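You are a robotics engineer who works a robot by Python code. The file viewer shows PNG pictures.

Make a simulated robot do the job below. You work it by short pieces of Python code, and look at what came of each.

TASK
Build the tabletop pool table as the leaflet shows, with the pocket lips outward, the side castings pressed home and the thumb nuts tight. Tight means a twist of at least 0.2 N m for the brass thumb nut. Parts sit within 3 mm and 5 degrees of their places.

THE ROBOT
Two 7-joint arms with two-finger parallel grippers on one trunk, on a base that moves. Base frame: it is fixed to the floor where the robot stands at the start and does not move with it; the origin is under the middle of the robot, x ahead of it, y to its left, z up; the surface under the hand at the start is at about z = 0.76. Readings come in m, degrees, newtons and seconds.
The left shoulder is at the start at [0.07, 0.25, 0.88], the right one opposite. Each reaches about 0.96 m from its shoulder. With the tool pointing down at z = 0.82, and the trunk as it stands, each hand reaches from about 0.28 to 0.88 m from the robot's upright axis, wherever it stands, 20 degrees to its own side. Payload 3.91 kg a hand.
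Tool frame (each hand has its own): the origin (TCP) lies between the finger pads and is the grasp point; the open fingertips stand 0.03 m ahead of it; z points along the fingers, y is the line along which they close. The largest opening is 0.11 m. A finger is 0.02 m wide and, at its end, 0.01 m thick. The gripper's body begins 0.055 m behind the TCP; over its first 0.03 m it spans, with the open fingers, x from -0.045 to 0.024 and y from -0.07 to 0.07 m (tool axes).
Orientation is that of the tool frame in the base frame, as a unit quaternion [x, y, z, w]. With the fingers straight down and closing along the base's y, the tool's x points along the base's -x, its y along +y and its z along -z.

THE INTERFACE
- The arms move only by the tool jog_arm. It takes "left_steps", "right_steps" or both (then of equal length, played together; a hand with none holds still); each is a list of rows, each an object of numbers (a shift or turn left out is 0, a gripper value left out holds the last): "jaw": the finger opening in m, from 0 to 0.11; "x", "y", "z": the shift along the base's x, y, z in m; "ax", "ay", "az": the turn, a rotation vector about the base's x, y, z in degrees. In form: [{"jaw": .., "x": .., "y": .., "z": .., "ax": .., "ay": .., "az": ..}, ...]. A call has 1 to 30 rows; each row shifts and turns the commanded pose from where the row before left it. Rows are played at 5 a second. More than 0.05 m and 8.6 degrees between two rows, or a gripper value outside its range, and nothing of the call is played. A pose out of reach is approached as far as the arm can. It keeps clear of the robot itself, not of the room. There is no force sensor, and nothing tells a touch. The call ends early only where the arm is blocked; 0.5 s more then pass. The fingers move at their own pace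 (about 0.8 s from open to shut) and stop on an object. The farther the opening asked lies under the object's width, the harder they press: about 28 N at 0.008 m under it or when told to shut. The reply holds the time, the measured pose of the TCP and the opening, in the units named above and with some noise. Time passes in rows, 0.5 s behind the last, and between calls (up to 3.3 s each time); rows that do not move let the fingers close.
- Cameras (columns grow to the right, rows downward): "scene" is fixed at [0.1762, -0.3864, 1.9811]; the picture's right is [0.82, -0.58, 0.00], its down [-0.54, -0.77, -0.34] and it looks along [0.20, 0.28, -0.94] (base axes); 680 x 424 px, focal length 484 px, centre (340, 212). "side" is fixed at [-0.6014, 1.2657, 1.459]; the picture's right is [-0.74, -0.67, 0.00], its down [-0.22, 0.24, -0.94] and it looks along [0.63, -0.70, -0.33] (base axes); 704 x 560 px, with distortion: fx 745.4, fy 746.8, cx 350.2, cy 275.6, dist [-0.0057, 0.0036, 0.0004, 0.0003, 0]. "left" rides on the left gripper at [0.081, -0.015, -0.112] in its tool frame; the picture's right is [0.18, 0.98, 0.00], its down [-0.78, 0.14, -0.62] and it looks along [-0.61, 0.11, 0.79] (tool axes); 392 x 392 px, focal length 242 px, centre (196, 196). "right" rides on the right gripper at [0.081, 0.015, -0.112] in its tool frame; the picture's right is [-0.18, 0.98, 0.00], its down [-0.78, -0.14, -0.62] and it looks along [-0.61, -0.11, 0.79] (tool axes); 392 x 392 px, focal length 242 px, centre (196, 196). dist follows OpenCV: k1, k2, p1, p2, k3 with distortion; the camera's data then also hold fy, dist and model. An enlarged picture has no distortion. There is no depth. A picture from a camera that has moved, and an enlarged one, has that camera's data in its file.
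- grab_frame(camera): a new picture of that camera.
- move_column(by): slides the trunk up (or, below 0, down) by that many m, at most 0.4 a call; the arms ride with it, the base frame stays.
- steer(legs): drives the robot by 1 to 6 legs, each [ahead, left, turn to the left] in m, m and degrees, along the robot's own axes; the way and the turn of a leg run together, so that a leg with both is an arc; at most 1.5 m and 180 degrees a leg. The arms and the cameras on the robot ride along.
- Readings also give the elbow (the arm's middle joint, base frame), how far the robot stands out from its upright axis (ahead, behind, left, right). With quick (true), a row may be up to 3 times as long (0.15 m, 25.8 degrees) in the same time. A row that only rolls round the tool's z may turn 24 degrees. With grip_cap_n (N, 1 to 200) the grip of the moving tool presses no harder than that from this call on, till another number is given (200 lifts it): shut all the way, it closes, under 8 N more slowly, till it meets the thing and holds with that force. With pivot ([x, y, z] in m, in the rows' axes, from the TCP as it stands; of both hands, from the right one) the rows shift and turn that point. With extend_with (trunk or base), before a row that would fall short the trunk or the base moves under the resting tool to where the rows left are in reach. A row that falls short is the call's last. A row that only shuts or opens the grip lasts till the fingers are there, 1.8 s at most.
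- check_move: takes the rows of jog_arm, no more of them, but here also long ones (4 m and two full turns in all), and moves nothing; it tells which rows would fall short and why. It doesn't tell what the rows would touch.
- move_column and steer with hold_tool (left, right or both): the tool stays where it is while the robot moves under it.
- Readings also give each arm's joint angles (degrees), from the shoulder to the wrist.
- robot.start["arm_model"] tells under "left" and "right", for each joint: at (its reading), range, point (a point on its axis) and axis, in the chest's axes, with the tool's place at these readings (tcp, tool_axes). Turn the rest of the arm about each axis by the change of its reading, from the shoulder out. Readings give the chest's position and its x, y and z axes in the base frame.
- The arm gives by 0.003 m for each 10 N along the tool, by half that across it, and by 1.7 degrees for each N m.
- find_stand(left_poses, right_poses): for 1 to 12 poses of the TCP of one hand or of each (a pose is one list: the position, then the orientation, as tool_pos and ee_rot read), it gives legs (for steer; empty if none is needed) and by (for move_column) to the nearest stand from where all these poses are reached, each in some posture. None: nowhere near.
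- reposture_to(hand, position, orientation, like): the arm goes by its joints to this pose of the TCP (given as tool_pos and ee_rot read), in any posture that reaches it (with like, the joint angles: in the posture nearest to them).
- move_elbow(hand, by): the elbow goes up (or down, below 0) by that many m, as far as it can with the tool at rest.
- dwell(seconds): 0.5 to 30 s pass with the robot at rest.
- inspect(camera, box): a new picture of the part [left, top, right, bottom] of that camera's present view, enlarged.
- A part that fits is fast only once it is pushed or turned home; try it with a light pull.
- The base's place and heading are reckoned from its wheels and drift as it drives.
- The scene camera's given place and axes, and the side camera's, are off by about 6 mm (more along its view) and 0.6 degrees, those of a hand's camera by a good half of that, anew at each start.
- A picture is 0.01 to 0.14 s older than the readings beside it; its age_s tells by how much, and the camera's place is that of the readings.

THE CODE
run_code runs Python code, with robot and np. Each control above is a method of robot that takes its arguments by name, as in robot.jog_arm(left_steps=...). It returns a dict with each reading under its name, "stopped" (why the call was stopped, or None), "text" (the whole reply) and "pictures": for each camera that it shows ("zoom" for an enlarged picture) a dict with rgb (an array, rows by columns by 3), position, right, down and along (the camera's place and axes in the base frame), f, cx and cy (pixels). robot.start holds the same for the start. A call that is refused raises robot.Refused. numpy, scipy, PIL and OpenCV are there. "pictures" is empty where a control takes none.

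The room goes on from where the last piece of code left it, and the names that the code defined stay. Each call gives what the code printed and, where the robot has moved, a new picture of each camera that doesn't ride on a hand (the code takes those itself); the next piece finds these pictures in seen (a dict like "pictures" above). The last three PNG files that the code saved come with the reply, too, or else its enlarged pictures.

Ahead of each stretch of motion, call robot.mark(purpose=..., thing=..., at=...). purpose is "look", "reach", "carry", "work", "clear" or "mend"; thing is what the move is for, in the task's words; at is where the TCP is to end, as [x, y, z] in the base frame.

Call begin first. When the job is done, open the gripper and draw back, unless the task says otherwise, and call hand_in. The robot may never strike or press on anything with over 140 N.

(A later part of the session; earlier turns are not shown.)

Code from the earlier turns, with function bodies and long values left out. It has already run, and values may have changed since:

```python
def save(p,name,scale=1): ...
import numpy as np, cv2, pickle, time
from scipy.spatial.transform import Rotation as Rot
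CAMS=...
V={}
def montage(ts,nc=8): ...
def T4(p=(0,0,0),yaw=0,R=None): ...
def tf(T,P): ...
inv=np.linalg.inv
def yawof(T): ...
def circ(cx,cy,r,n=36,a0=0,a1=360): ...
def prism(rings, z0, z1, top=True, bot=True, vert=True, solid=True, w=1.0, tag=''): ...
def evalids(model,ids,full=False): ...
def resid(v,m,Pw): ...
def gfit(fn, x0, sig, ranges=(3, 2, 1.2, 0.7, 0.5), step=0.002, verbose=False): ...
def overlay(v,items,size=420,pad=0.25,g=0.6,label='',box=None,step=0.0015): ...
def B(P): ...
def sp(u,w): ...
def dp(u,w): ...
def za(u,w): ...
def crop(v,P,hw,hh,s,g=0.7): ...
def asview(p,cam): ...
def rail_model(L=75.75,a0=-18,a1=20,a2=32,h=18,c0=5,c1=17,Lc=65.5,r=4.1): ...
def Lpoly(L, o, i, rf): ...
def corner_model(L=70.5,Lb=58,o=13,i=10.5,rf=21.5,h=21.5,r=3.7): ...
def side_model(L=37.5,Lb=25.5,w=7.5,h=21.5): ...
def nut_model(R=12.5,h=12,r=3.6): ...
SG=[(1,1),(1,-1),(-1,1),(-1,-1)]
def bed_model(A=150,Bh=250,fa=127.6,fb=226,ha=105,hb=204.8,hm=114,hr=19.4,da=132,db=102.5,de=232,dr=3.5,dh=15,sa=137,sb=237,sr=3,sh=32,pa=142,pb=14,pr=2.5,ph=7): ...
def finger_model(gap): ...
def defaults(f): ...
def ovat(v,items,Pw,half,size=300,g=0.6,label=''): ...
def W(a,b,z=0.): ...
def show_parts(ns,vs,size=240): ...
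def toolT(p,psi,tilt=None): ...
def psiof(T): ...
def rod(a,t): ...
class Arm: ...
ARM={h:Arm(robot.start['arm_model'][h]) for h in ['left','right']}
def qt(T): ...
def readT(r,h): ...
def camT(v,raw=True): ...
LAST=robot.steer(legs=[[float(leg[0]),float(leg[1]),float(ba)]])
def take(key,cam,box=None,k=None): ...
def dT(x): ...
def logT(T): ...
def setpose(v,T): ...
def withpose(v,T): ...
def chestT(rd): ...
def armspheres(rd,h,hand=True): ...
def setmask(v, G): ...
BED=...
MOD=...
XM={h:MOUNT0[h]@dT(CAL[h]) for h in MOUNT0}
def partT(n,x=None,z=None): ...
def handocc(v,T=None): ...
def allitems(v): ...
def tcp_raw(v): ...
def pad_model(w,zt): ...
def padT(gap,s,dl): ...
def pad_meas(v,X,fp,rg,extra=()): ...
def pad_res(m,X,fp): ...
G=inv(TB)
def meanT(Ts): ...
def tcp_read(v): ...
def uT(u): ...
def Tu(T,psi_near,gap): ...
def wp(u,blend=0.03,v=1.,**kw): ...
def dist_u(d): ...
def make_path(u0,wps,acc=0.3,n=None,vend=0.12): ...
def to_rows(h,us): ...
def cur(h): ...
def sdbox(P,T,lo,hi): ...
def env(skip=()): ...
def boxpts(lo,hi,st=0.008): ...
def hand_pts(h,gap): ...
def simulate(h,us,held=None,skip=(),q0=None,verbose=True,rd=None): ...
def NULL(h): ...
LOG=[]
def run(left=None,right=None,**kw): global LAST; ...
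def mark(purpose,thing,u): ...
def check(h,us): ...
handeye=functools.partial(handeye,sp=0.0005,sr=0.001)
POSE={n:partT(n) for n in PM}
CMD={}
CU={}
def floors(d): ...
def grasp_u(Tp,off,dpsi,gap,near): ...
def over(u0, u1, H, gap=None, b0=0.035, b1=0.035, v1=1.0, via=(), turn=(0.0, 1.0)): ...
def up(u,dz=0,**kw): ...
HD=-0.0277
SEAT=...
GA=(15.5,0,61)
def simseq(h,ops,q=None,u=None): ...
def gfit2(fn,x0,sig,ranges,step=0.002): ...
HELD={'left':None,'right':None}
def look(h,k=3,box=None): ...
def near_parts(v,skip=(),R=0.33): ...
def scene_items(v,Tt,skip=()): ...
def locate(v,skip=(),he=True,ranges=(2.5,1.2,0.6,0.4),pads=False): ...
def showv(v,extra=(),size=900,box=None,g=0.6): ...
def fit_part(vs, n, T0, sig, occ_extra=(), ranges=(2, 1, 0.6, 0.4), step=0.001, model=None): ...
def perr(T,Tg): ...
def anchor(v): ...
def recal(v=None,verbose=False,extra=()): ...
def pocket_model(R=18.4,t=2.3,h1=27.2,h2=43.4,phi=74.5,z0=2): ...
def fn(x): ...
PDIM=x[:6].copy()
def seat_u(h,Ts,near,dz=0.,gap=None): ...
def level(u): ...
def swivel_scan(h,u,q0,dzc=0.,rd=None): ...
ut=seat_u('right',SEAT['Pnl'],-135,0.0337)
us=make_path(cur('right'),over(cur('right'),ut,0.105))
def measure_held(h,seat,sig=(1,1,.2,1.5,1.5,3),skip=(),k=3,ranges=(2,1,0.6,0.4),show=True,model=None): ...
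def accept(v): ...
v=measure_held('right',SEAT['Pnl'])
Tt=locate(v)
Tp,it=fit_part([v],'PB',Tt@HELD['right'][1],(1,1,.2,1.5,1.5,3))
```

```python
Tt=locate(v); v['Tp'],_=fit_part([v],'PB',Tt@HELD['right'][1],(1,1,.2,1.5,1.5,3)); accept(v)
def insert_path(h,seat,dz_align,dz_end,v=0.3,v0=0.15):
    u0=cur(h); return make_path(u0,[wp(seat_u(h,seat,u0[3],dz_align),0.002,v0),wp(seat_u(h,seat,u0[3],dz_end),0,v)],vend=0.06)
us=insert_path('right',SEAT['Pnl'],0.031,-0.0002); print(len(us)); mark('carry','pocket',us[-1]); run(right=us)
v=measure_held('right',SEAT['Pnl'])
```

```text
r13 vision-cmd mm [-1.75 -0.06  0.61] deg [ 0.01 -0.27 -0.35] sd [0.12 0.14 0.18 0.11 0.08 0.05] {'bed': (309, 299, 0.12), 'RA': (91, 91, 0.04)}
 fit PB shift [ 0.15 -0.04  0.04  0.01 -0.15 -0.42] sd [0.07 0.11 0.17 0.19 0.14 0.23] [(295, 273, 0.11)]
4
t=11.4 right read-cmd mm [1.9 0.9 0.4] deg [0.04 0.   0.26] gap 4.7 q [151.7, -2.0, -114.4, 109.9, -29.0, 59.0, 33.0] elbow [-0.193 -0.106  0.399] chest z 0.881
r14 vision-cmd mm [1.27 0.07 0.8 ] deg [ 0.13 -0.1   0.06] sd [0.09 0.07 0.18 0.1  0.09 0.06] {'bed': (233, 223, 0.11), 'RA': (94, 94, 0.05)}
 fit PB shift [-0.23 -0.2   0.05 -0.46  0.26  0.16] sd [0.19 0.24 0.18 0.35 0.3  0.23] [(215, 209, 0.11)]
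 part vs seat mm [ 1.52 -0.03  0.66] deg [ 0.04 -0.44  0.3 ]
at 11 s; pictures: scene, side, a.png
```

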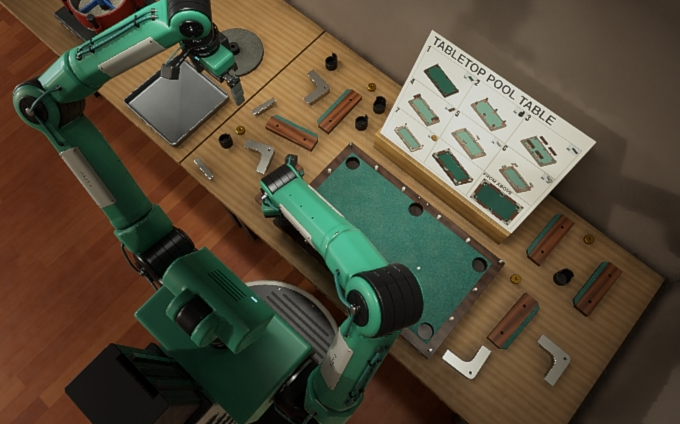

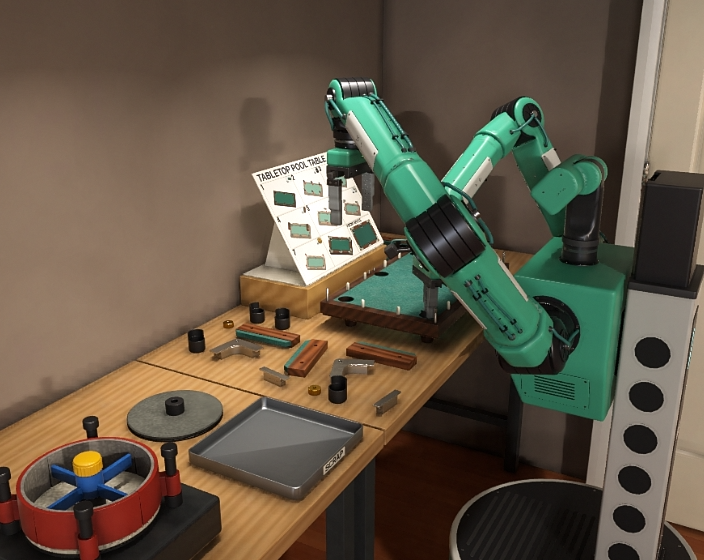

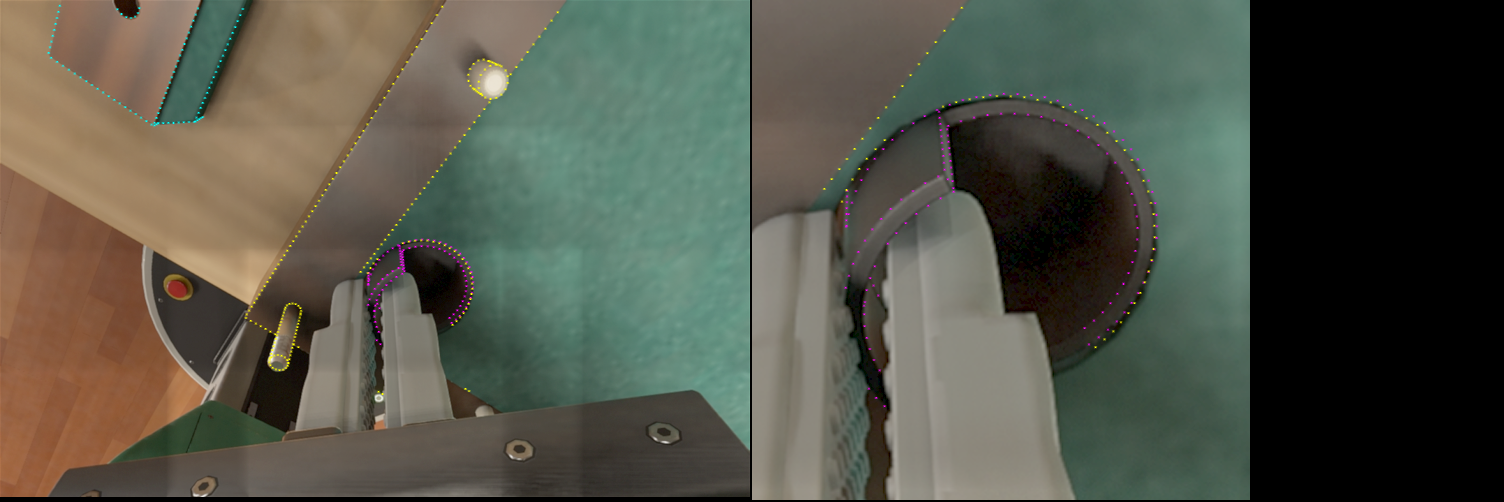

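```python
h='right'; POSE['PB']=SEAT['Pnl']; HELD[h]=None
u0=cur(h); uo=up(u0,gap=0.013)
ug=grasp_u(POSE['PF'],GA,-90,.016,-70); uh=up(ug,0.028)
p=make_path(uo,[wp(uo,0.03,0.8,z=0.085),wp(uh,0.04,z=0.08),wp(uh,0)]); us=np.r_[[uo],p]
Q_,EL=simulate(h,us,skip=['PF','PB']); check(h,us)
mark('clear','pocket',up(uo,z=0.085)); run(right=us[:1])
mark('reach','pocket',ug); run(right=us[1:])
v=look(h); locate(v,he=False)
LAST=robot.dwell(seconds=0.6); v=look(h); locate(v)
fit_part([v],'PF',POSE['PF'],[1,1,.1,.1,.1,2])
save(showv(v,size=750),'a.png')
```

```text
right 24 rows; ikerr 0.0000 q_end [ 121.   43. -127.   56.  -63.   90. -104.] margin [ 17.  21.  20.  33. 101.  20.  67.] elbow [-0.12  -0.397  0.197]
   close: ['finger-bed 3@0.5', 'finger-stud-11 4@0.5']
check: every row is in reach
t=12.0 right read-cmd mm [ 1.1 -0.1 -0.9] deg [ 0.04 -0.14  0.34] gap 12.2 q [151.7, -2.0, -114.4, 110.0, -29.0, 59.0, 33.1] elbow [-0.189 -0.105  0.399] chest z 0.881
t=17.7 right read-cmd mm [ 0.6  1.2 -0.6] deg [-0.18  0.06  0.09] gap 15.4 q [119.6, 44.0, -122.9, 56.6, -66.5, 92.2, -102.2] elbow [-0.123 -0.406  0.189] chest z 0.881
r15 vision-cmd mm [ 1.29 -0.66 -0.13] deg [-0.34  0.11  0.21] sd [0.08 0.06 0.06 0.03 0.06 0.01] {'RD': (140, 133, 0.13), 'RE': (154, 154, 0.12), 'RF': (89, 78, 0.11), 'KD': (98, 93, 0.16), 'NC': (13, 13, 0.23), 'ND': (84, 82, 0.23), 'PF': (179, 174, 0.13)}
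r16 vision-cmd mm [ 1.26 -0.87  0.02] deg [-0.35  0.13  0.18] sd [0.08 0.06 0.06 0.03 0.06 0.01] {'RD': (140, 134, 0.14), 'RE': (153, 153, 0.12), 'RF': (91, 79, 0.1), 'KD': (98, 92, 0.16), 'NC': (12, 12, 0.26), 'ND': (84, 82, 0.22), 'PF': (180, 174, 0.12)}
 fit PF shift [ 0.1   0.05  0.04 -0.04 -0.03 -0.76] sd [0.05 0.06 0.09 0.08 0.08 0.32] [(356, 348, 0.09)]
at 18 s; pictures: scene, side, a.png
```

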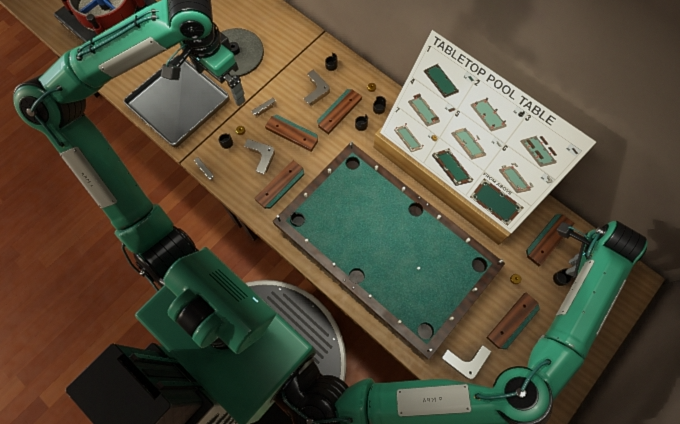

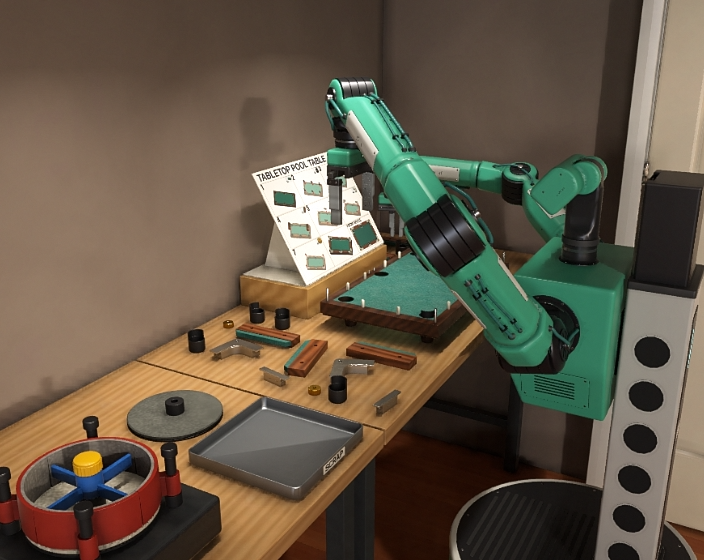

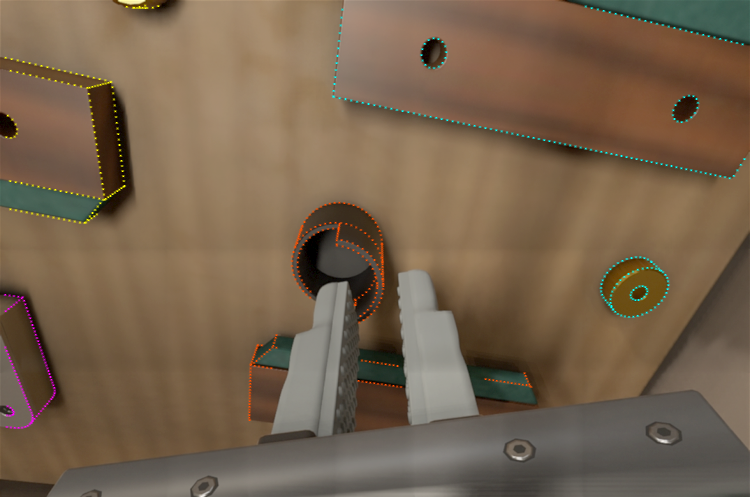

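```python
def fixedview(cam,pts,pad=12):
    base_=V['s1'] if cam=='scene' else V['d1']; W_,H_,f0,cx0,cy0=CAMS[cam]
    q=(np.array(pts)-base_['pos'])@base_['R']; uv=np.c_[cx0+f0*q[:,0]/q[:,2],cy0+f0*q[:,1]/q[:,2]]
    box=[*(uv.min(0)-pad).astype(int),*(uv.max(0)+pad).astype(int)]
    v=take('tmp_'+cam,cam,box); setpose(v,camT(base_,False)); setmask(v,G); return v
def bedcheck(v,show=False):
    oc=[(MOD[n[0]],POSE[n]) for n in POSE if abs(POSE[n][0,3])<.16 and abs(POSE[n][1,3])<.26]
    x,cov,info=gfit2(lambda x:[(v,BED,T4([x[0],x[1],0],x[2]),oc)],np.zeros(3),[.002,.002,.5],(3,1.5,.7,.4),0.003); print('bed shift mm/deg',(x*[1e3,1e3,1]).round(2),info); return x
BC=[[s*.16,t*.26,0] for s,t in SG]
vs=fixedview('scene',BC); bedcheck(vs); vd=fixedview('side',[SEAT['Pnl'][:3,3]+[0,0,.03]],30)
Tp,it=fit_part([vs,vd],'PB',SEAT['Pnl'],(1,1,1,1,1,3)); print(perr(Tp,SEAT['Pnl']))
save(montage([overlay(vs,it[:1],size=400,pad=1),overlay(vd,it[1:],size=400,pad=1)]),'a.png')
for k in ('r13','r14'):
    w=V[k]; T0=w['Tt']
    for sel in (['bed'],):
        its=[i for i in w['its'] if i[0] in sel]
        x,cov,info=gfit2(lambda x:[(withpose(w,T0@dT(x)@XM['right']),mo,T,oc) for n,mo,T,oc in its],np.zeros(6),[.002]*3+[.01]*3,(1.5,.7,.4)); print(k,sel,perr(T0@dT(x),T0),info)
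    print(k,'vis',Tu(T0,-135,0)[:6]*[1e3,1e3,1e3,1,1,1],'raw',Tu(G@tcp_raw(w),-135,0)[:6]*[1e3,1e3,1e3,1,1,1],'read',Tu(G@readT(w['rd'],'right'),-135,0)[:6]*[1e3,1e3,1e3,1,1,1],'fk',Tu(G@chestT(w['rd'])@ARM['right'].fk(np.array(w['rd']['right_joint angles']))[0],-135,0)[:3]*1e3)
```

```text
bed shift mm/deg [ 0.03 -0.02 -0.01] [(1935, 1839, 0.13)]
 fit PB shift [-1.31 -0.14 -0.29  0.3   0.48  0.73] sd [0.22 0.21 0.12 0.3  0.33 0.33] [(316, 279, 0.24), (112, 109, 0.07)]
mm [ 1.02 -0.82 -0.29] deg [-0.55 -0.13  0.73]
r13 ['bed'] mm [-0.55 -0.1   0.57] deg [ 0.18 -0.48  0.1 ] [(306, 293, 0.09)]
r13 vis [-117.8527  215.0027   67.6956 -134.7199    0.1494   -0.397 ] raw [-116.9042  214.9226   67.6377 -134.8223    0.1892   -0.1592] read [-116.5701  215.6654   67.1007 -134.8448    0.0182   -0.1013] fk [-120.832   214.0365   68.4782]
r14 ['bed'] mm [-0.26 -0.01  0.13] deg [ 0.03 -0.48  0.13] [(231, 221, 0.08)]
r14 vis [-114.754   215.1687   33.6555 -134.1836    0.2134   -0.095 ] raw [-114.3408  214.8587   33.3238 -134.2697    0.4004    0.1478] read [-114.1302  216.0063   33.3002 -134.2767    0.317     0.1051] fk [-117.8431  215.1705   36.0496]
at 18 s; pictures: a.png
```

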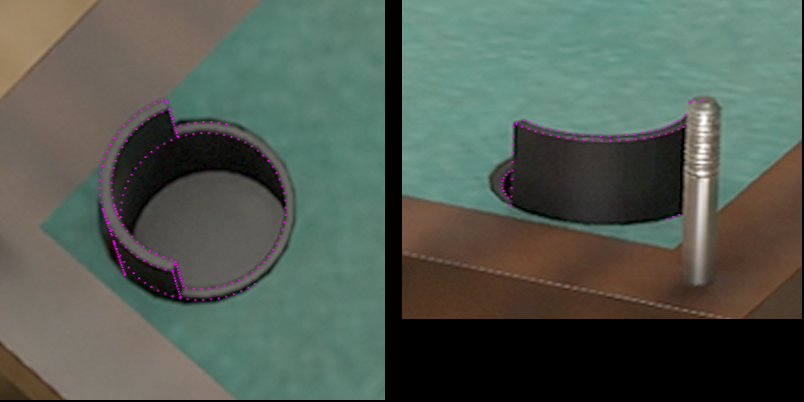

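```python
POSE['PB']=T4([-0.1041,0.2044,HD],135.7)
RAW={h:CMD[h].copy() for h in CMD}; RAW['right'][:3,3]-=inv(G)[:3,:3]@np.array([-2.75,-0.29,1.64])/1000
_run0=run
def run(left=None,right=None,**kw):
    b={h:CMD[h].copy() for h in CMD}; s=_run0(left,right,**kw)
    for h in CMD:
        RAW[h]=T4(RAW[h][:3,3]+CMD[h][:3,3]-b[h][:3,3],R=CMD[h][:3,:3]@b[h][:3,:3].T@RAW[h][:3,:3])
    for h,u in(('left',left),('right',right)):
        if u is not None: PATH[h]=np.array(u)
    return s
PATH={}; TRK=[]
def anchor(v):
    h=v['cam']; CMD[h]=inv(G)@v['Tt']; CU[h]=Tu(v['Tt'],CU[h][3],CU[h][6])
    TRK.append(dict(k=v['key'],h=h,raw=RAW[h].copy(),vis=v['Tt'].copy(),rd=v['rd'],path=PATH.get(h)))
def grab(h,n,ug,gapc=0.,v=0.4,thing='pocket'):
    u0=cur(h); us=make_path(u0,[wp(ug,0.01,0.5,dz=0.55*(u0[2]-ug[2])),wp(ug,0,v)]); us=np.r_[us,[up(ug,gap=gapc)]]
    mark('reach',thing,ug); s=run(**{h:us}); HELD[h]=(n,inv(uT(ug))@POSE[n]); return s
h='right'; handeye(verbose=False); locate(v); anchor(v)
POSE['PF'],_=fit_part([v],'PF',POSE['PF'],[.3,.3,.01,.01,.01,1])
ug=grasp_u(POSE['PF'],GA,-90,.016,-70); grab(h,'PF',ug)
assert 0.003<LAST['right_finger_gap']<0.007
ut=seat_u(h,SEAT['Pfr'],-135,0.0307)
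us=make_path(cur(h),over(cur(h),ut,0.108)); Q_,EL=simulate(h,us,held=HELD[h])
```

```text
r16 vision-cmd mm [ 1.03 -0.7   0.01] deg [-0.34  0.11  0.2 ] sd [0.08 0.06 0.06 0.03 0.06 0.01] {'RD': (140, 136, 0.13), 'RE': (153, 153, 0.12), 'RF': (94, 83, 0.11), 'KD': (98, 92, 0.16), 'NC': (12, 12, 0.26), 'ND': (84, 82, 0.22), 'PF': (177, 171, 0.12)}
 fit PF shift [ 0.1   0.05  0.   -0.   -0.   -0.67] sd [0.03 0.04 0.01 0.01 0.01 0.3 ] [(358, 348, 0.09)]
t=19.7 right read-cmd mm [-0.5  0.9 -1. ] deg [ 0.35 -0.17 -0.16] gap 4.9 q [117.9, 45.4, -123.0, 59.5, -67.7, 89.3, -100.8] elbow [-0.124 -0.411  0.176] chest z 0.881
right 14 rows; ikerr 0.0000 q_end [ 139.   48. -128.   96.  -60.   88.   -8.] margin [30. 63. 19. 48. 97. 15. 68.] elbow [-0.191 -0.424  0.254]
   close: ['held-bed 3@13.5', 'held-table 5@0.0']
at 20 s; pictures: scene, side
```

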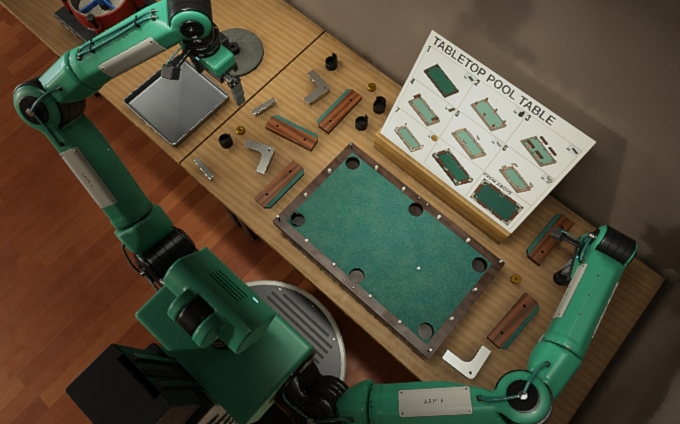

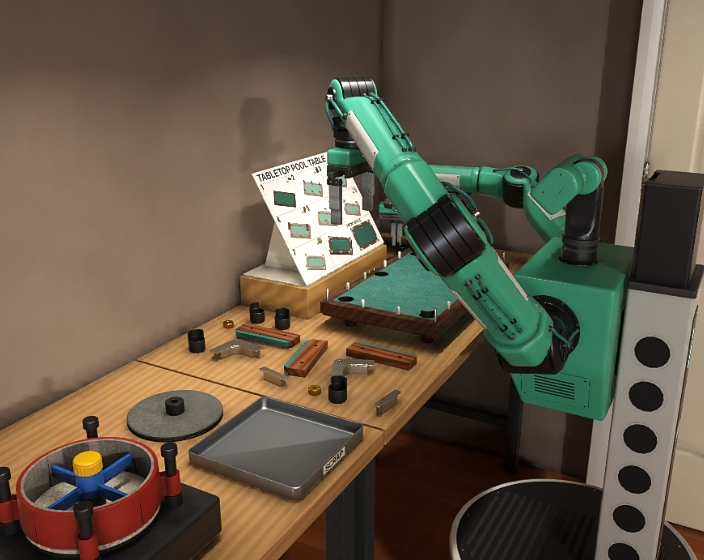

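```python
def inhand(h,sig=(1,1,.1,1,1,3),k=3,model=None,ranges=(2,1,0.6,0.4)):
    n=HELD[h][0]; v=look(h,k); Tt=locate(v); Tp,it=fit_part([v],n,POSE[n],sig,model=model,ranges=ranges); v['Tp']=Tp; v['pit']=it; accept(v); POSE[n]=Tp
    Th=HELD[h][1]; print(' in hand mm',(Th[:3,3]*1000).round(2),'tilt',np.degrees(Th[:2,2]).round(2)); return v
v=inhand(h)
ut=seat_u(h,SEAT['Pfr'],-135,0.0312)
us=make_path(cur(h),over(cur(h),ut,0.108,v1=0.45),vend=0.06)
mark('carry','pocket',up(ut,-0.031)); run(right=us)
v=measure_held(h,SEAT['Pfr'])
```

```text
r17 vision-cmd mm [ 0.01  0.45 -0.89] deg [ 0.39 -0.23 -0.17] sd [0.06 0.08 0.06 0.05 0.07 0.02] {'RD': (99, 95, 0.14), 'RE': (130, 129, 0.11), 'RF': (47, 43, 0.09), 'KD': (27, 21, 0.18), 'NC': (14, 10, 0.2), 'ND': (84, 82, 0.22)}
 fit PF shift [ 0.71 -0.07  0.02 -0.29 -0.27  0.02] sd [0.07 0.07 0.1  0.13 0.14 0.26] [(239, 225, 0.05)]
 in hand mm [ -0.1  -15.03  60.06] tilt [ 0.02 -0.19]
t=23.1 right read-cmd mm [0.4 2.5 0.8] deg [0.06 0.22 0.23] gap 4.9 q [137.4, 48.4, -125.8, 95.7, -60.2, 89.9, -7.9] elbow [-0.19  -0.425  0.247] chest z 0.881
r18 vision-cmd mm [0.34 1.11 0.69] deg [0.09 0.34 0.14] sd [0.07 0.08 0.11 0.04 0.04 0.02] {'bed': (276, 270, 0.15), 'RD': (207, 207, 0.18), 'RE': (104, 101, 0.05), 'NC': (84, 81, 0.23)}
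 fit PF shift [-0.   -0.09  0.05 -0.11 -0.15 -0.16] sd [0.08 0.09 0.17 0.15 0.17 0.27] [(238, 228, 0.08)]
 part vs seat mm [ 0.12  1.4  32.03] deg [ 0.16  0.1  -0.07]
at 23 s; pictures: scene, side, a.png
```

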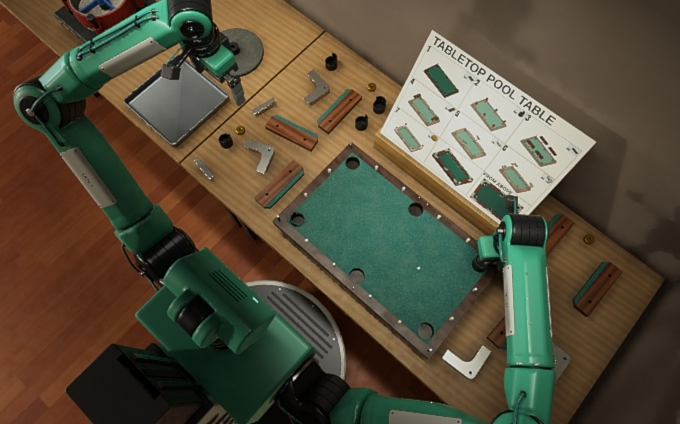

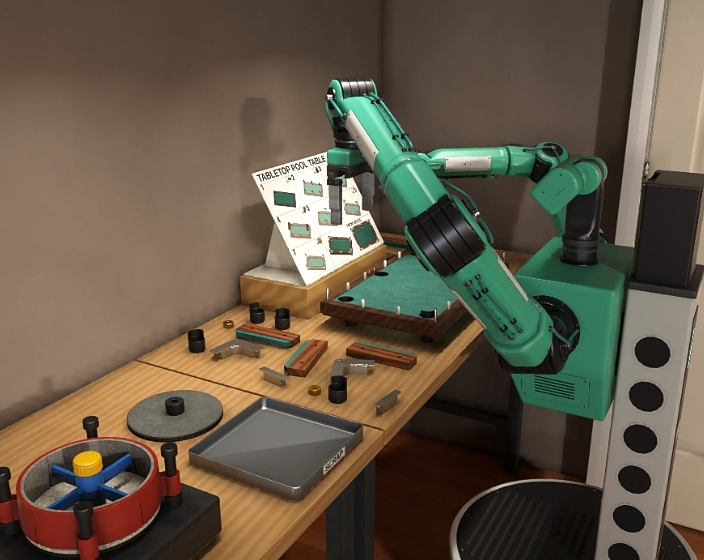

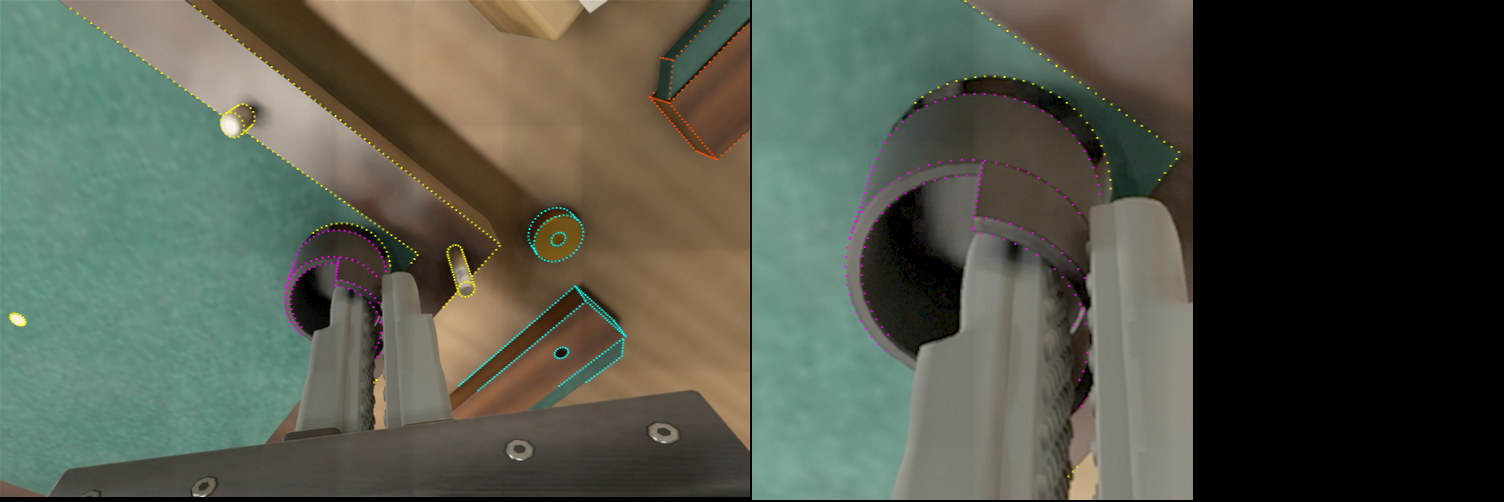

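```python
def offs(raw,vis):
    Tr=G@raw; return np.r_[vis[:3,3]-Tr[:3,3],Rot.from_matrix(vis[:3,:3]@Tr[:3,:3].T).as_rotvec()]
def setoff(h,o):
    OFF[h]=np.array(o); Tr=G@RAW[h]; T=T4(Tr[:3,3]+o[:3],R=Rot.from_rotvec(o[3:]).as_matrix()@Tr[:3,:3]); CMD[h]=inv(G)@T; CU[h]=Tu(T,CU[h][3],CU[h][6])
K6=np.r_[[1e3]*3,[180/np.pi]*3]
def anchor(v,w=0.3):
    h=v['cam']; o=offs(RAW[h],v['Tt']); setoff(h,OFF[h]+w*(o-OFF[h])); print(' offset now',(o*K6).round(2),'used',(OFF[h]*K6).round(2))
    TRK.append(dict(k=v['key'],h=h,raw=RAW[h].copy(),vis=v['Tt'].copy(),rd=v['rd'],path=PATH.get(h)))
def accept(v,w=0.3):
    h=v['cam']; anchor(v,w); HELD[h]=(HELD[h][0],inv(v['Tt'])@v['Tp'])
def inhand(h,sig=(1,1,.1,1,1,3),k=3,model=None,ranges=(2,1,0.6,0.4)):
    n=HELD[h][0]; v=look(h,k); Tt=locate(v); Tp,it=fit_part([v],n,POSE[n],sig,model=model,ranges=ranges); v['Tp']=Tp; v['pit']=it; accept(v,0.6); POSE[n]=Tp
    Th=HELD[h][1]; print(' in hand mm',(Th[:3,3]*1000).round(2),'tilt',np.degrees(Th[:2,2]).round(2)); return v
for t_ in TRK: print(t_['k'],offs(t_['raw'],t_['vis'])*K6)
OFF={'right':offs(TRK[-1]['raw'],TRK[-1]['vis']),'left':np.zeros(6)}; OFF['right'][:3]=[-.0014,-.00035,.0009]
accept(v,0.3)
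us=insert_path(h,SEAT['Pfr'],0.029,-0.0003,v=0.25); mark('carry','pocket',us[-1]); run(right=us)
v=measure_held(h,SEAT['Pfr'],sig=(.3,.3,.2,.5,.5,1)); anchor(v,0.)
```

```text
r16 [-1.7233 -0.9898  1.6472  0.1103  0.1976 -0.3448]
r17 [-1.7086 -0.5442  0.753  -0.1151  0.0313  0.0416]
 offset now [-1.37  0.57  1.45  0.32  0.25  0.13] used [-1.39 -0.07  1.06  0.02  0.1   0.07]
t=24.3 right read-cmd mm [0.5 0.9 1.5] deg [-0.1   0.    0.31] gap 4.9 q [132.9, 50.5, -123.3, 97.9, -63.9, 88.6, -6.2] elbow [-0.185 -0.436  0.223] chest z 0.881
r19 vision-cmd mm [ 1.27 -0.34  0.89] deg [-0.05  0.29  0.32] sd [0.06 0.08 0.15 0.06 0.05 0.03] {'bed': (260, 248, 0.13), 'RD': (139, 139, 0.21), 'RE': (73, 69, 0.08), 'NC': (85, 82, 0.21)}
 fit PF shift [-0.02  0.03 -0.    0.07  0.1   0.26] sd [0.14 0.16 0.18 0.24 0.23 0.26] [(177, 176, 0.13)]
 part vs seat mm [0.95 0.01 0.7 ] deg [0.41 0.34 0.21]
 offset now [-0.12 -0.41  1.95  0.31  0.42  0.02] used [-1.39 -0.07  1.06  0.02  0.1   0.07]
at 24 s; pictures: scene, side, a.png
```

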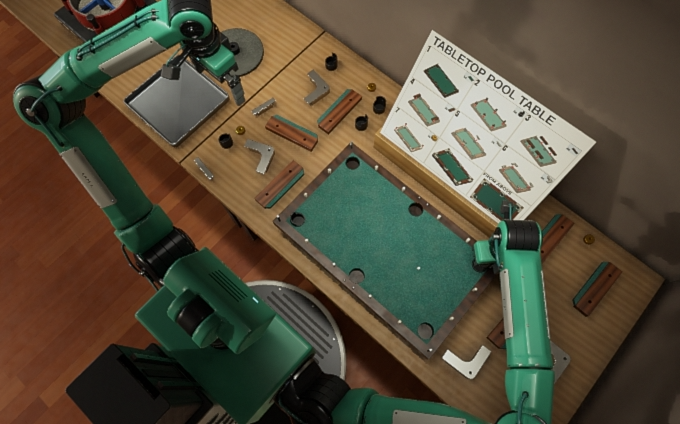

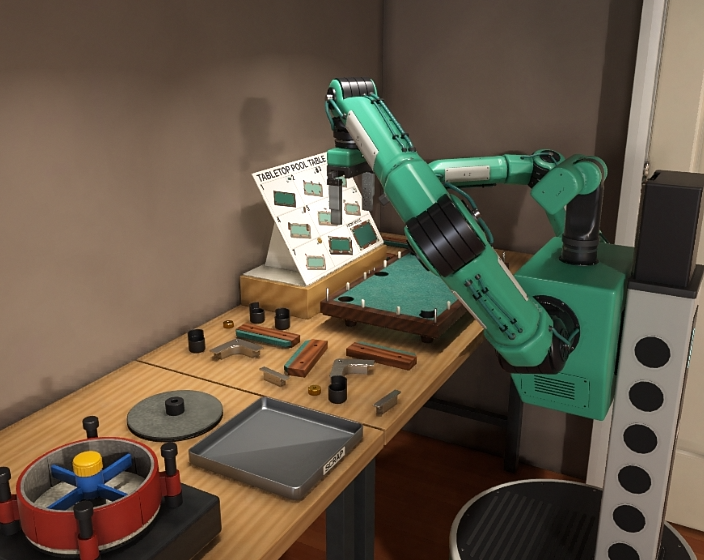

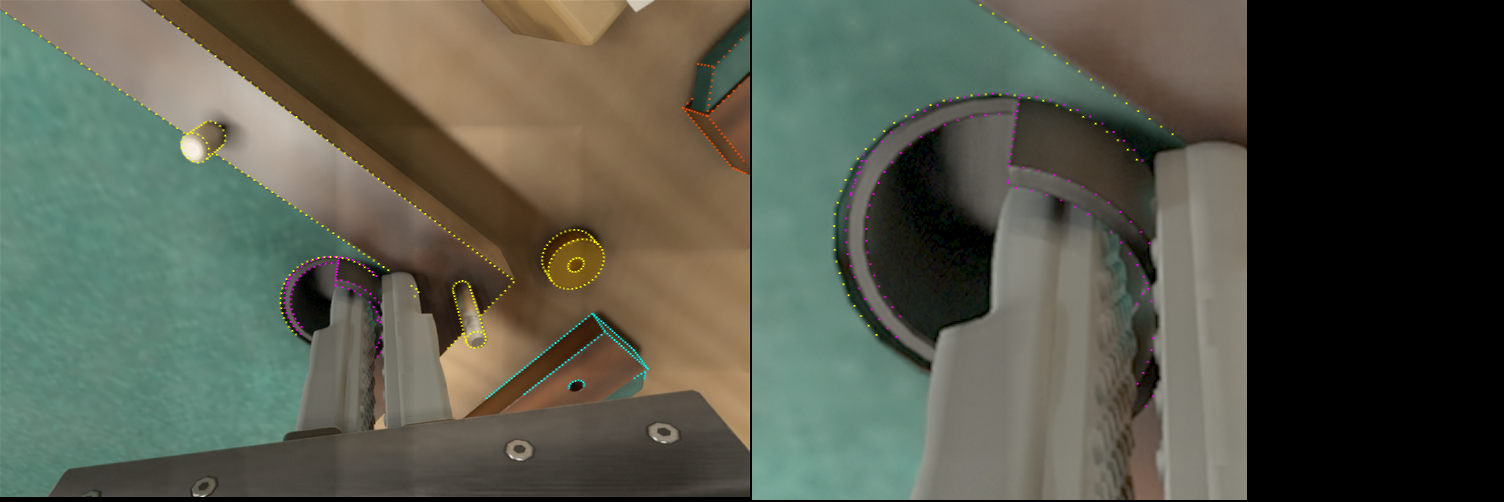

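```python
POSE['PF']=v['Tp']; HELD[h]=None
uo=up(cur(h),gap=0.013); mark('clear','pocket',up(uo,z=0.085)); run(right=[uo])
v=look(h); locate(v,skip=['PF']); anchor(v,0.)
Tp,it=fit_part([v],'PF',POSE['PF'],(1,1,.5,.5,.5,2)); print(perr(Tp,SEAT['Pfr']))
handeye()
```

```text
t=24.9 right read-cmd mm [0.  1.1 1.7] deg [-0.1   0.    0.31] gap 12.8 q [132.9, 50.5, -123.3, 98.0, -63.8, 88.7, -6.2] elbow [-0.185 -0.436  0.223] chest z 0.881
r20 vision-cmd mm [ 0.87 -0.17  1.2 ] deg [-0.04  0.31  0.43] sd [0.06 0.08 0.16 0.06 0.05 0.03] {'bed': (243, 230, 0.11), 'RD': (137, 137, 0.18), 'RE': (71, 63, 0.06), 'NC': (85, 82, 0.22)}
 offset now [-0.52 -0.24  2.26  0.33  0.53  0.03] used [-1.39 -0.07  1.06  0.02  0.1   0.07]
 fit PF shift [-0.    0.31 -0.38  0.57 -0.37  0.21] sd [0.19 0.23 0.29 0.31 0.26 0.25] [(231, 219, 0.14)]
mm [1.16 0.23 0.32] deg [ 0.55 -0.32  0.42]
left [  85.6707  -16.3525 -111.9152] [-0.0049 -0.0488  0.2977] sd [0.18 0.2  0.3  0.95 0.99 0.84]
right [  78.6079   12.518  -112.2266] [-0.1208  0.1474 -0.1682] sd [0.1  0.16 0.29 0.54 0.55 0.53]
bed in reading frame [ 0.4621 -0.1675  0.8295] 13.19946443713271 [0.0002 0.0001] sd [0.19 0.21 0.34 0.32 0.35 0.52] pad [ 0.9229  9.8034 29.9994]
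  l1 vision-kin mm [ 0.35  0.79 -0.66] deg [-0.08 -0.04  0.03]
  r0 vision-kin mm [-0.23  0.36  0.37] deg [ 0.01 -0.05  0.05]
  r1 vision-kin mm [-0.81  0.93 -0.33] deg [0.06 0.02 0.  ]
  r11 vision-kin mm [ 0.5   0.47 -0.06] deg [-0.2  -0.02  0.03]
  r12 vision-kin mm [0.41 0.38 0.37] deg [-0.22  0.29 -0.15]
  r13 vision-kin mm [-1.18  0.42  0.43] deg [-0.   -0.23  0.1 ]
  r14 vision-kin mm [-0.59  0.43  0.45] deg [-0.19 -0.18  0.08]
  r16 vision-kin mm [ 0.08 -0.77 -0.07] deg [ 0.04 -0.03 -0.12]
  r17 vision-kin mm [ 0.46  0.06 -0.01] deg [-0.03 -0.08  0.02]
  r18 vision-kin mm [-0.25 -0.98 -0.05] deg [ 0.03 -0.08  0.04]
  r19 vision-kin mm [ 0.62 -0.75  0.17] deg [0.24 0.05 0.04]
  r20 vision-kin mm [ 0.73 -0.78  0.25] deg [0.27 0.13 0.05]
at 25 s; pictures: scene, side, 351_zoom.png, 352_zoom.png, 353_zoom.png
```

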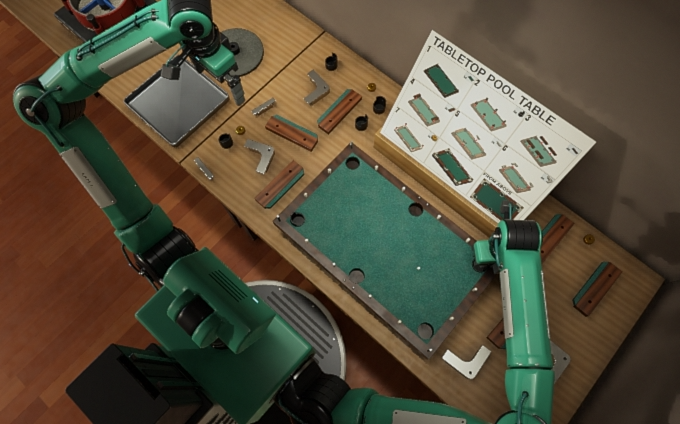

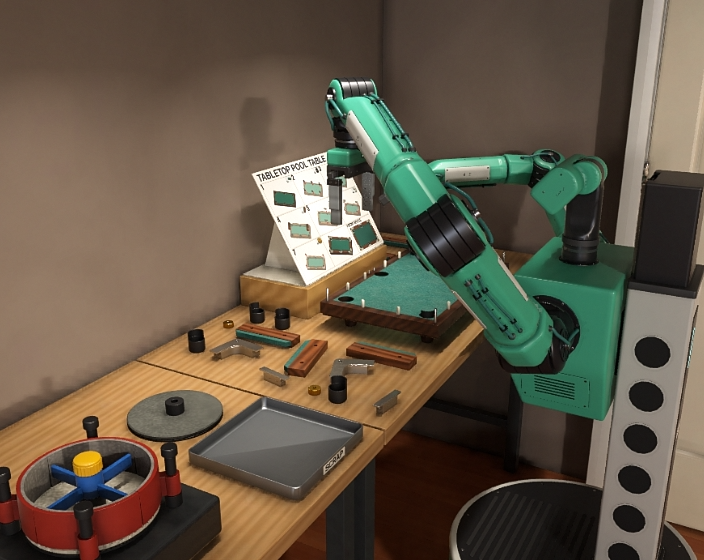

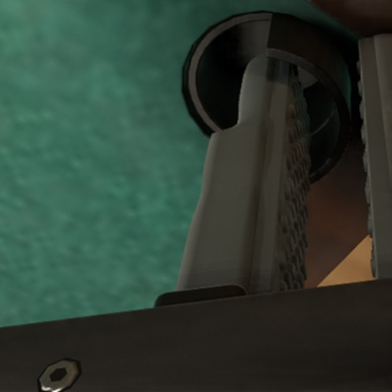

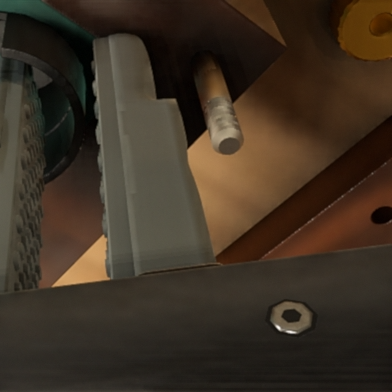

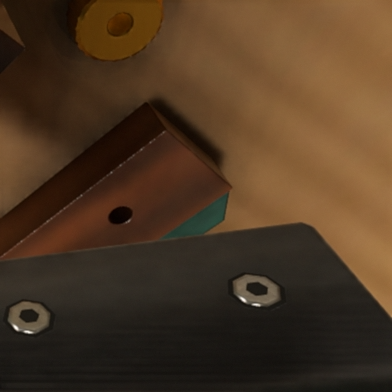

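```python
def dummy(): save(np.zeros((8,8,3)),'z.png')
POSE['PF']=T4([*Tp[:2,3],HD],yawof(Tp))
print([(np.round(tf(G,L['rd']['right_elbow'])[1],3).item(),round(0.11-L['rd']['stands out'][3],3)) for L in LOG])
print(tf(G,[*LAST['robot x, y, heading'][:2],0]))
for nm,u in (('RD',[.068,-.357,-.037,-182,0,0,0]),('RF',[.264,-.461,-.037,-182,0,0,0]),('nut nr',[-.137,-.237,.054,-135,0,0,0]),('KC',[-.07,-.345,-.023,-135,0,0,0]),('KD',[.04,-.494,-.023,-135,0,0,0]),('end',[0,-.225,.033,-180,0,0,0])):
    for dzc in (0,0.1,0.2,0.3):
        A=ARM['right']; C=G@chestT(LAST); C[2,3]+=dzc; q=np.array(LAST['right_joint angles'],float); ua=cur('right'); ua[2]-=0
        for t_ in np.linspace(0,1,30):
            Cc=G@chestT(LAST); Cc[2,3]+=dzc*min(1,2*t_); uu=ua+(np.array(u)-ua)*max(0,2*t_-1); q,e=A.ik(inv(Cc)@uT(uu),q)
        sc_=swivel_scan('right',u,q,dzc); i=sc_[:,1].argmax() if False else 0
        print(nm,dzc,'err %.3f'%e,'minnorm elbow',tf(C,A.fk(q)[1][3]).round(2),q.round().astype(int),'| ends',sc_[0,:3].round(2),sc_[-1,:3].round(2))
dummy()
```

```text
[(-0.047, -0.208), (-0.045, -0.208), (-0.117, -0.205), (-0.107, -0.203), (-0.106, -0.203), (-0.407, -0.488), (-0.411, -0.495), (-0.425, -0.515), (-0.436, -0.524), (-0.436, -0.524)]
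[-0.4579  0.1115 -0.8296]
RD 0 err 0.000 minnorm elbow [-0.27 -0.51  0.16] [ 138   69 -135  103  -75   88   29] | ends [-0.27 -0.5   0.19] [-0.24 -0.51  0.  ]
RD 0.1 err 0.000 minnorm elbow [-0.26 -0.51  0.23] [ 129   70 -138  105  -80   77   30] | ends [-0.26 -0.5   0.26] [-0.25 -0.49  0.01]
RD 0.2 err 0.000 minnorm elbow [-0.23 -0.5   0.31] [ 117   68 -140  103  -85   64   31] | ends [-0.23 -0.5   0.33] [-0.27 -0.44  0.01]
RD 0.3 err 0.000 minnorm elbow [-0.19 -0.49  0.38] [ 104   62 -140   97  -87   51   33] | ends [-0.18 -0.48  0.4 ] [-0.27 -0.32  0.01]
RF 0 err 0.000 minnorm elbow [-0.1  -0.4   0.16] [ 113   43 -129   42  -62   88   -5] | ends [-0.1  -0.38  0.18] [-0.07 -0.38  0.01]
RF 0.1 err 0.000 minnorm elbow [-0.1  -0.41  0.22] [ 105   44 -129   46  -62   78   -4] | ends [-0.09 -0.39  0.24] [-0.06 -0.34  0.03]
RF 0.2 err 0.000 minnorm elbow [-0.08 -0.4   0.27] [  95   43 -128   43  -61   70   -5] | ends [-0.07 -0.38  0.29] [-0.08 -0.33  0.09]
RF 0.3 err 0.000 minnorm elbow [-0.07 -0.37  0.3 ] [  82   38 -125   31  -58   65  -10] | ends [-0.05 -0.36  0.32] [-0.08 -0.32  0.17]
nut nr 0 err 0.000 minnorm elbow [-0.34 -0.53  0.13] [ 156   79 -121  136  -57  106   13] | ends [-0.35 -0.52  0.15] [-0.3  -0.53  0.08]
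nut nr 0.1 err 0.000 minnorm elbow [-0.35 -0.54  0.19] [ 147   85 -128  143  -72   98   13] | ends [-0.35 -0.53  0.2 ] [-0.31 -0.53  0.09]
nut nr 0.2 err 0.008 minnorm elbow [-0.35 -0.54  0.26] [ 128   87 -131  144  -90   87   11] | ends [-0.35 -0.54  0.26] [-0.35 -0.54  0.26]
nut nr 0.3 err 0.000 minnorm elbow [-0.32 -0.53  0.37] [ 121   82 -147  142 -109   71   17] | ends [-0.32 -0.53  0.37] [-0.4  -0.45  0.11]
KC 0 err 0.000 minnorm elbow [-0.37 -0.54  0.06] [ 147   90 -127  125  -78  106   -9] | ends [-0.37 -0.54  0.06] [-0.35 -0.54  0.01]
KC 0.1 err 0.000 minnorm elbow [-0.38 -0.54  0.13] [ 138   94 -134  127  -90   95  -10] | ends [-0.38 -0.54  0.12] [-0.29 -0.37  0.47]
KC 0.2 err 0.000 minnorm elbow [-0.38 -0.54  0.24] [ 127   92 -141  126  -99   79  -10] | ends [-0.38 -0.54  0.24] [-0.19 -0.37  0.52]
KC 0.3 err 0.000 minnorm elbow [-0.32 -0.53  0.36] [ 113   83 -147  120 -106   59   -5] | ends [-0.32 -0.53  0.36] [-0.41 -0.37  0.02]
KD 0 err 0.000 minnorm elbow [-0.32 -0.53  0.11] [ 140   80 -131   92  -82   99  -36] | ends [-0.33 -0.53  0.13] [-0.3  -0.53  0.02]
KD 0.1 err 0.000 minnorm elbow [-0.33 -0.53  0.19] [ 132   83 -135   94  -85   87  -36] | ends [-0.33 -0.53  0.2 ] [-0.3  -0.51  0.02]
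KD 0.2 err 0.000 minnorm elbow [-0.31 -0.53  0.28] [ 121   81 -138   93  -86   72  -36] | ends [-0.31 -0.53  0.29] [-0.3  -0.46  0.02]
KD 0.3 err 0.000 minnorm elbow [-0.27 -0.52  0.37] [ 106   75 -140   87  -83   56  -36] | ends [-0.26 -0.52  0.38] [-0.27 -0.34  0.03]
end 0 err 0.000 minnorm elbow [-0.26 -0.48  0.21] [ 147   62 -130  118  -63   90   47] | ends [-0.28 -0.46  0.27] [-0.2  -0.49  0.07]
end 0.1 err 0.000 minnorm elbow [-0.25 -0.49  0.28] [ 137   64 -134  123  -74   80   50] | ends [-0.25 -0.48  0.32] [-0.21 -0.49  0.07]
end 0.2 err 0.000 minnorm elbow [-0.22 -0.49  0.35] [ 126   64 -138  124  -85   70   53] | ends [-0.22 -0.48  0.38] [-0.24 -0.47  0.08]
end 0.3 err 0.000 minnorm elbow [-0.19 -0.48  0.42] [ 113   60 -140  121  -96   58   57] | ends [-0.18 -0.47  0.44] [-0.28 -0.42  0.09]
at 25 s; pictures: z.png
```

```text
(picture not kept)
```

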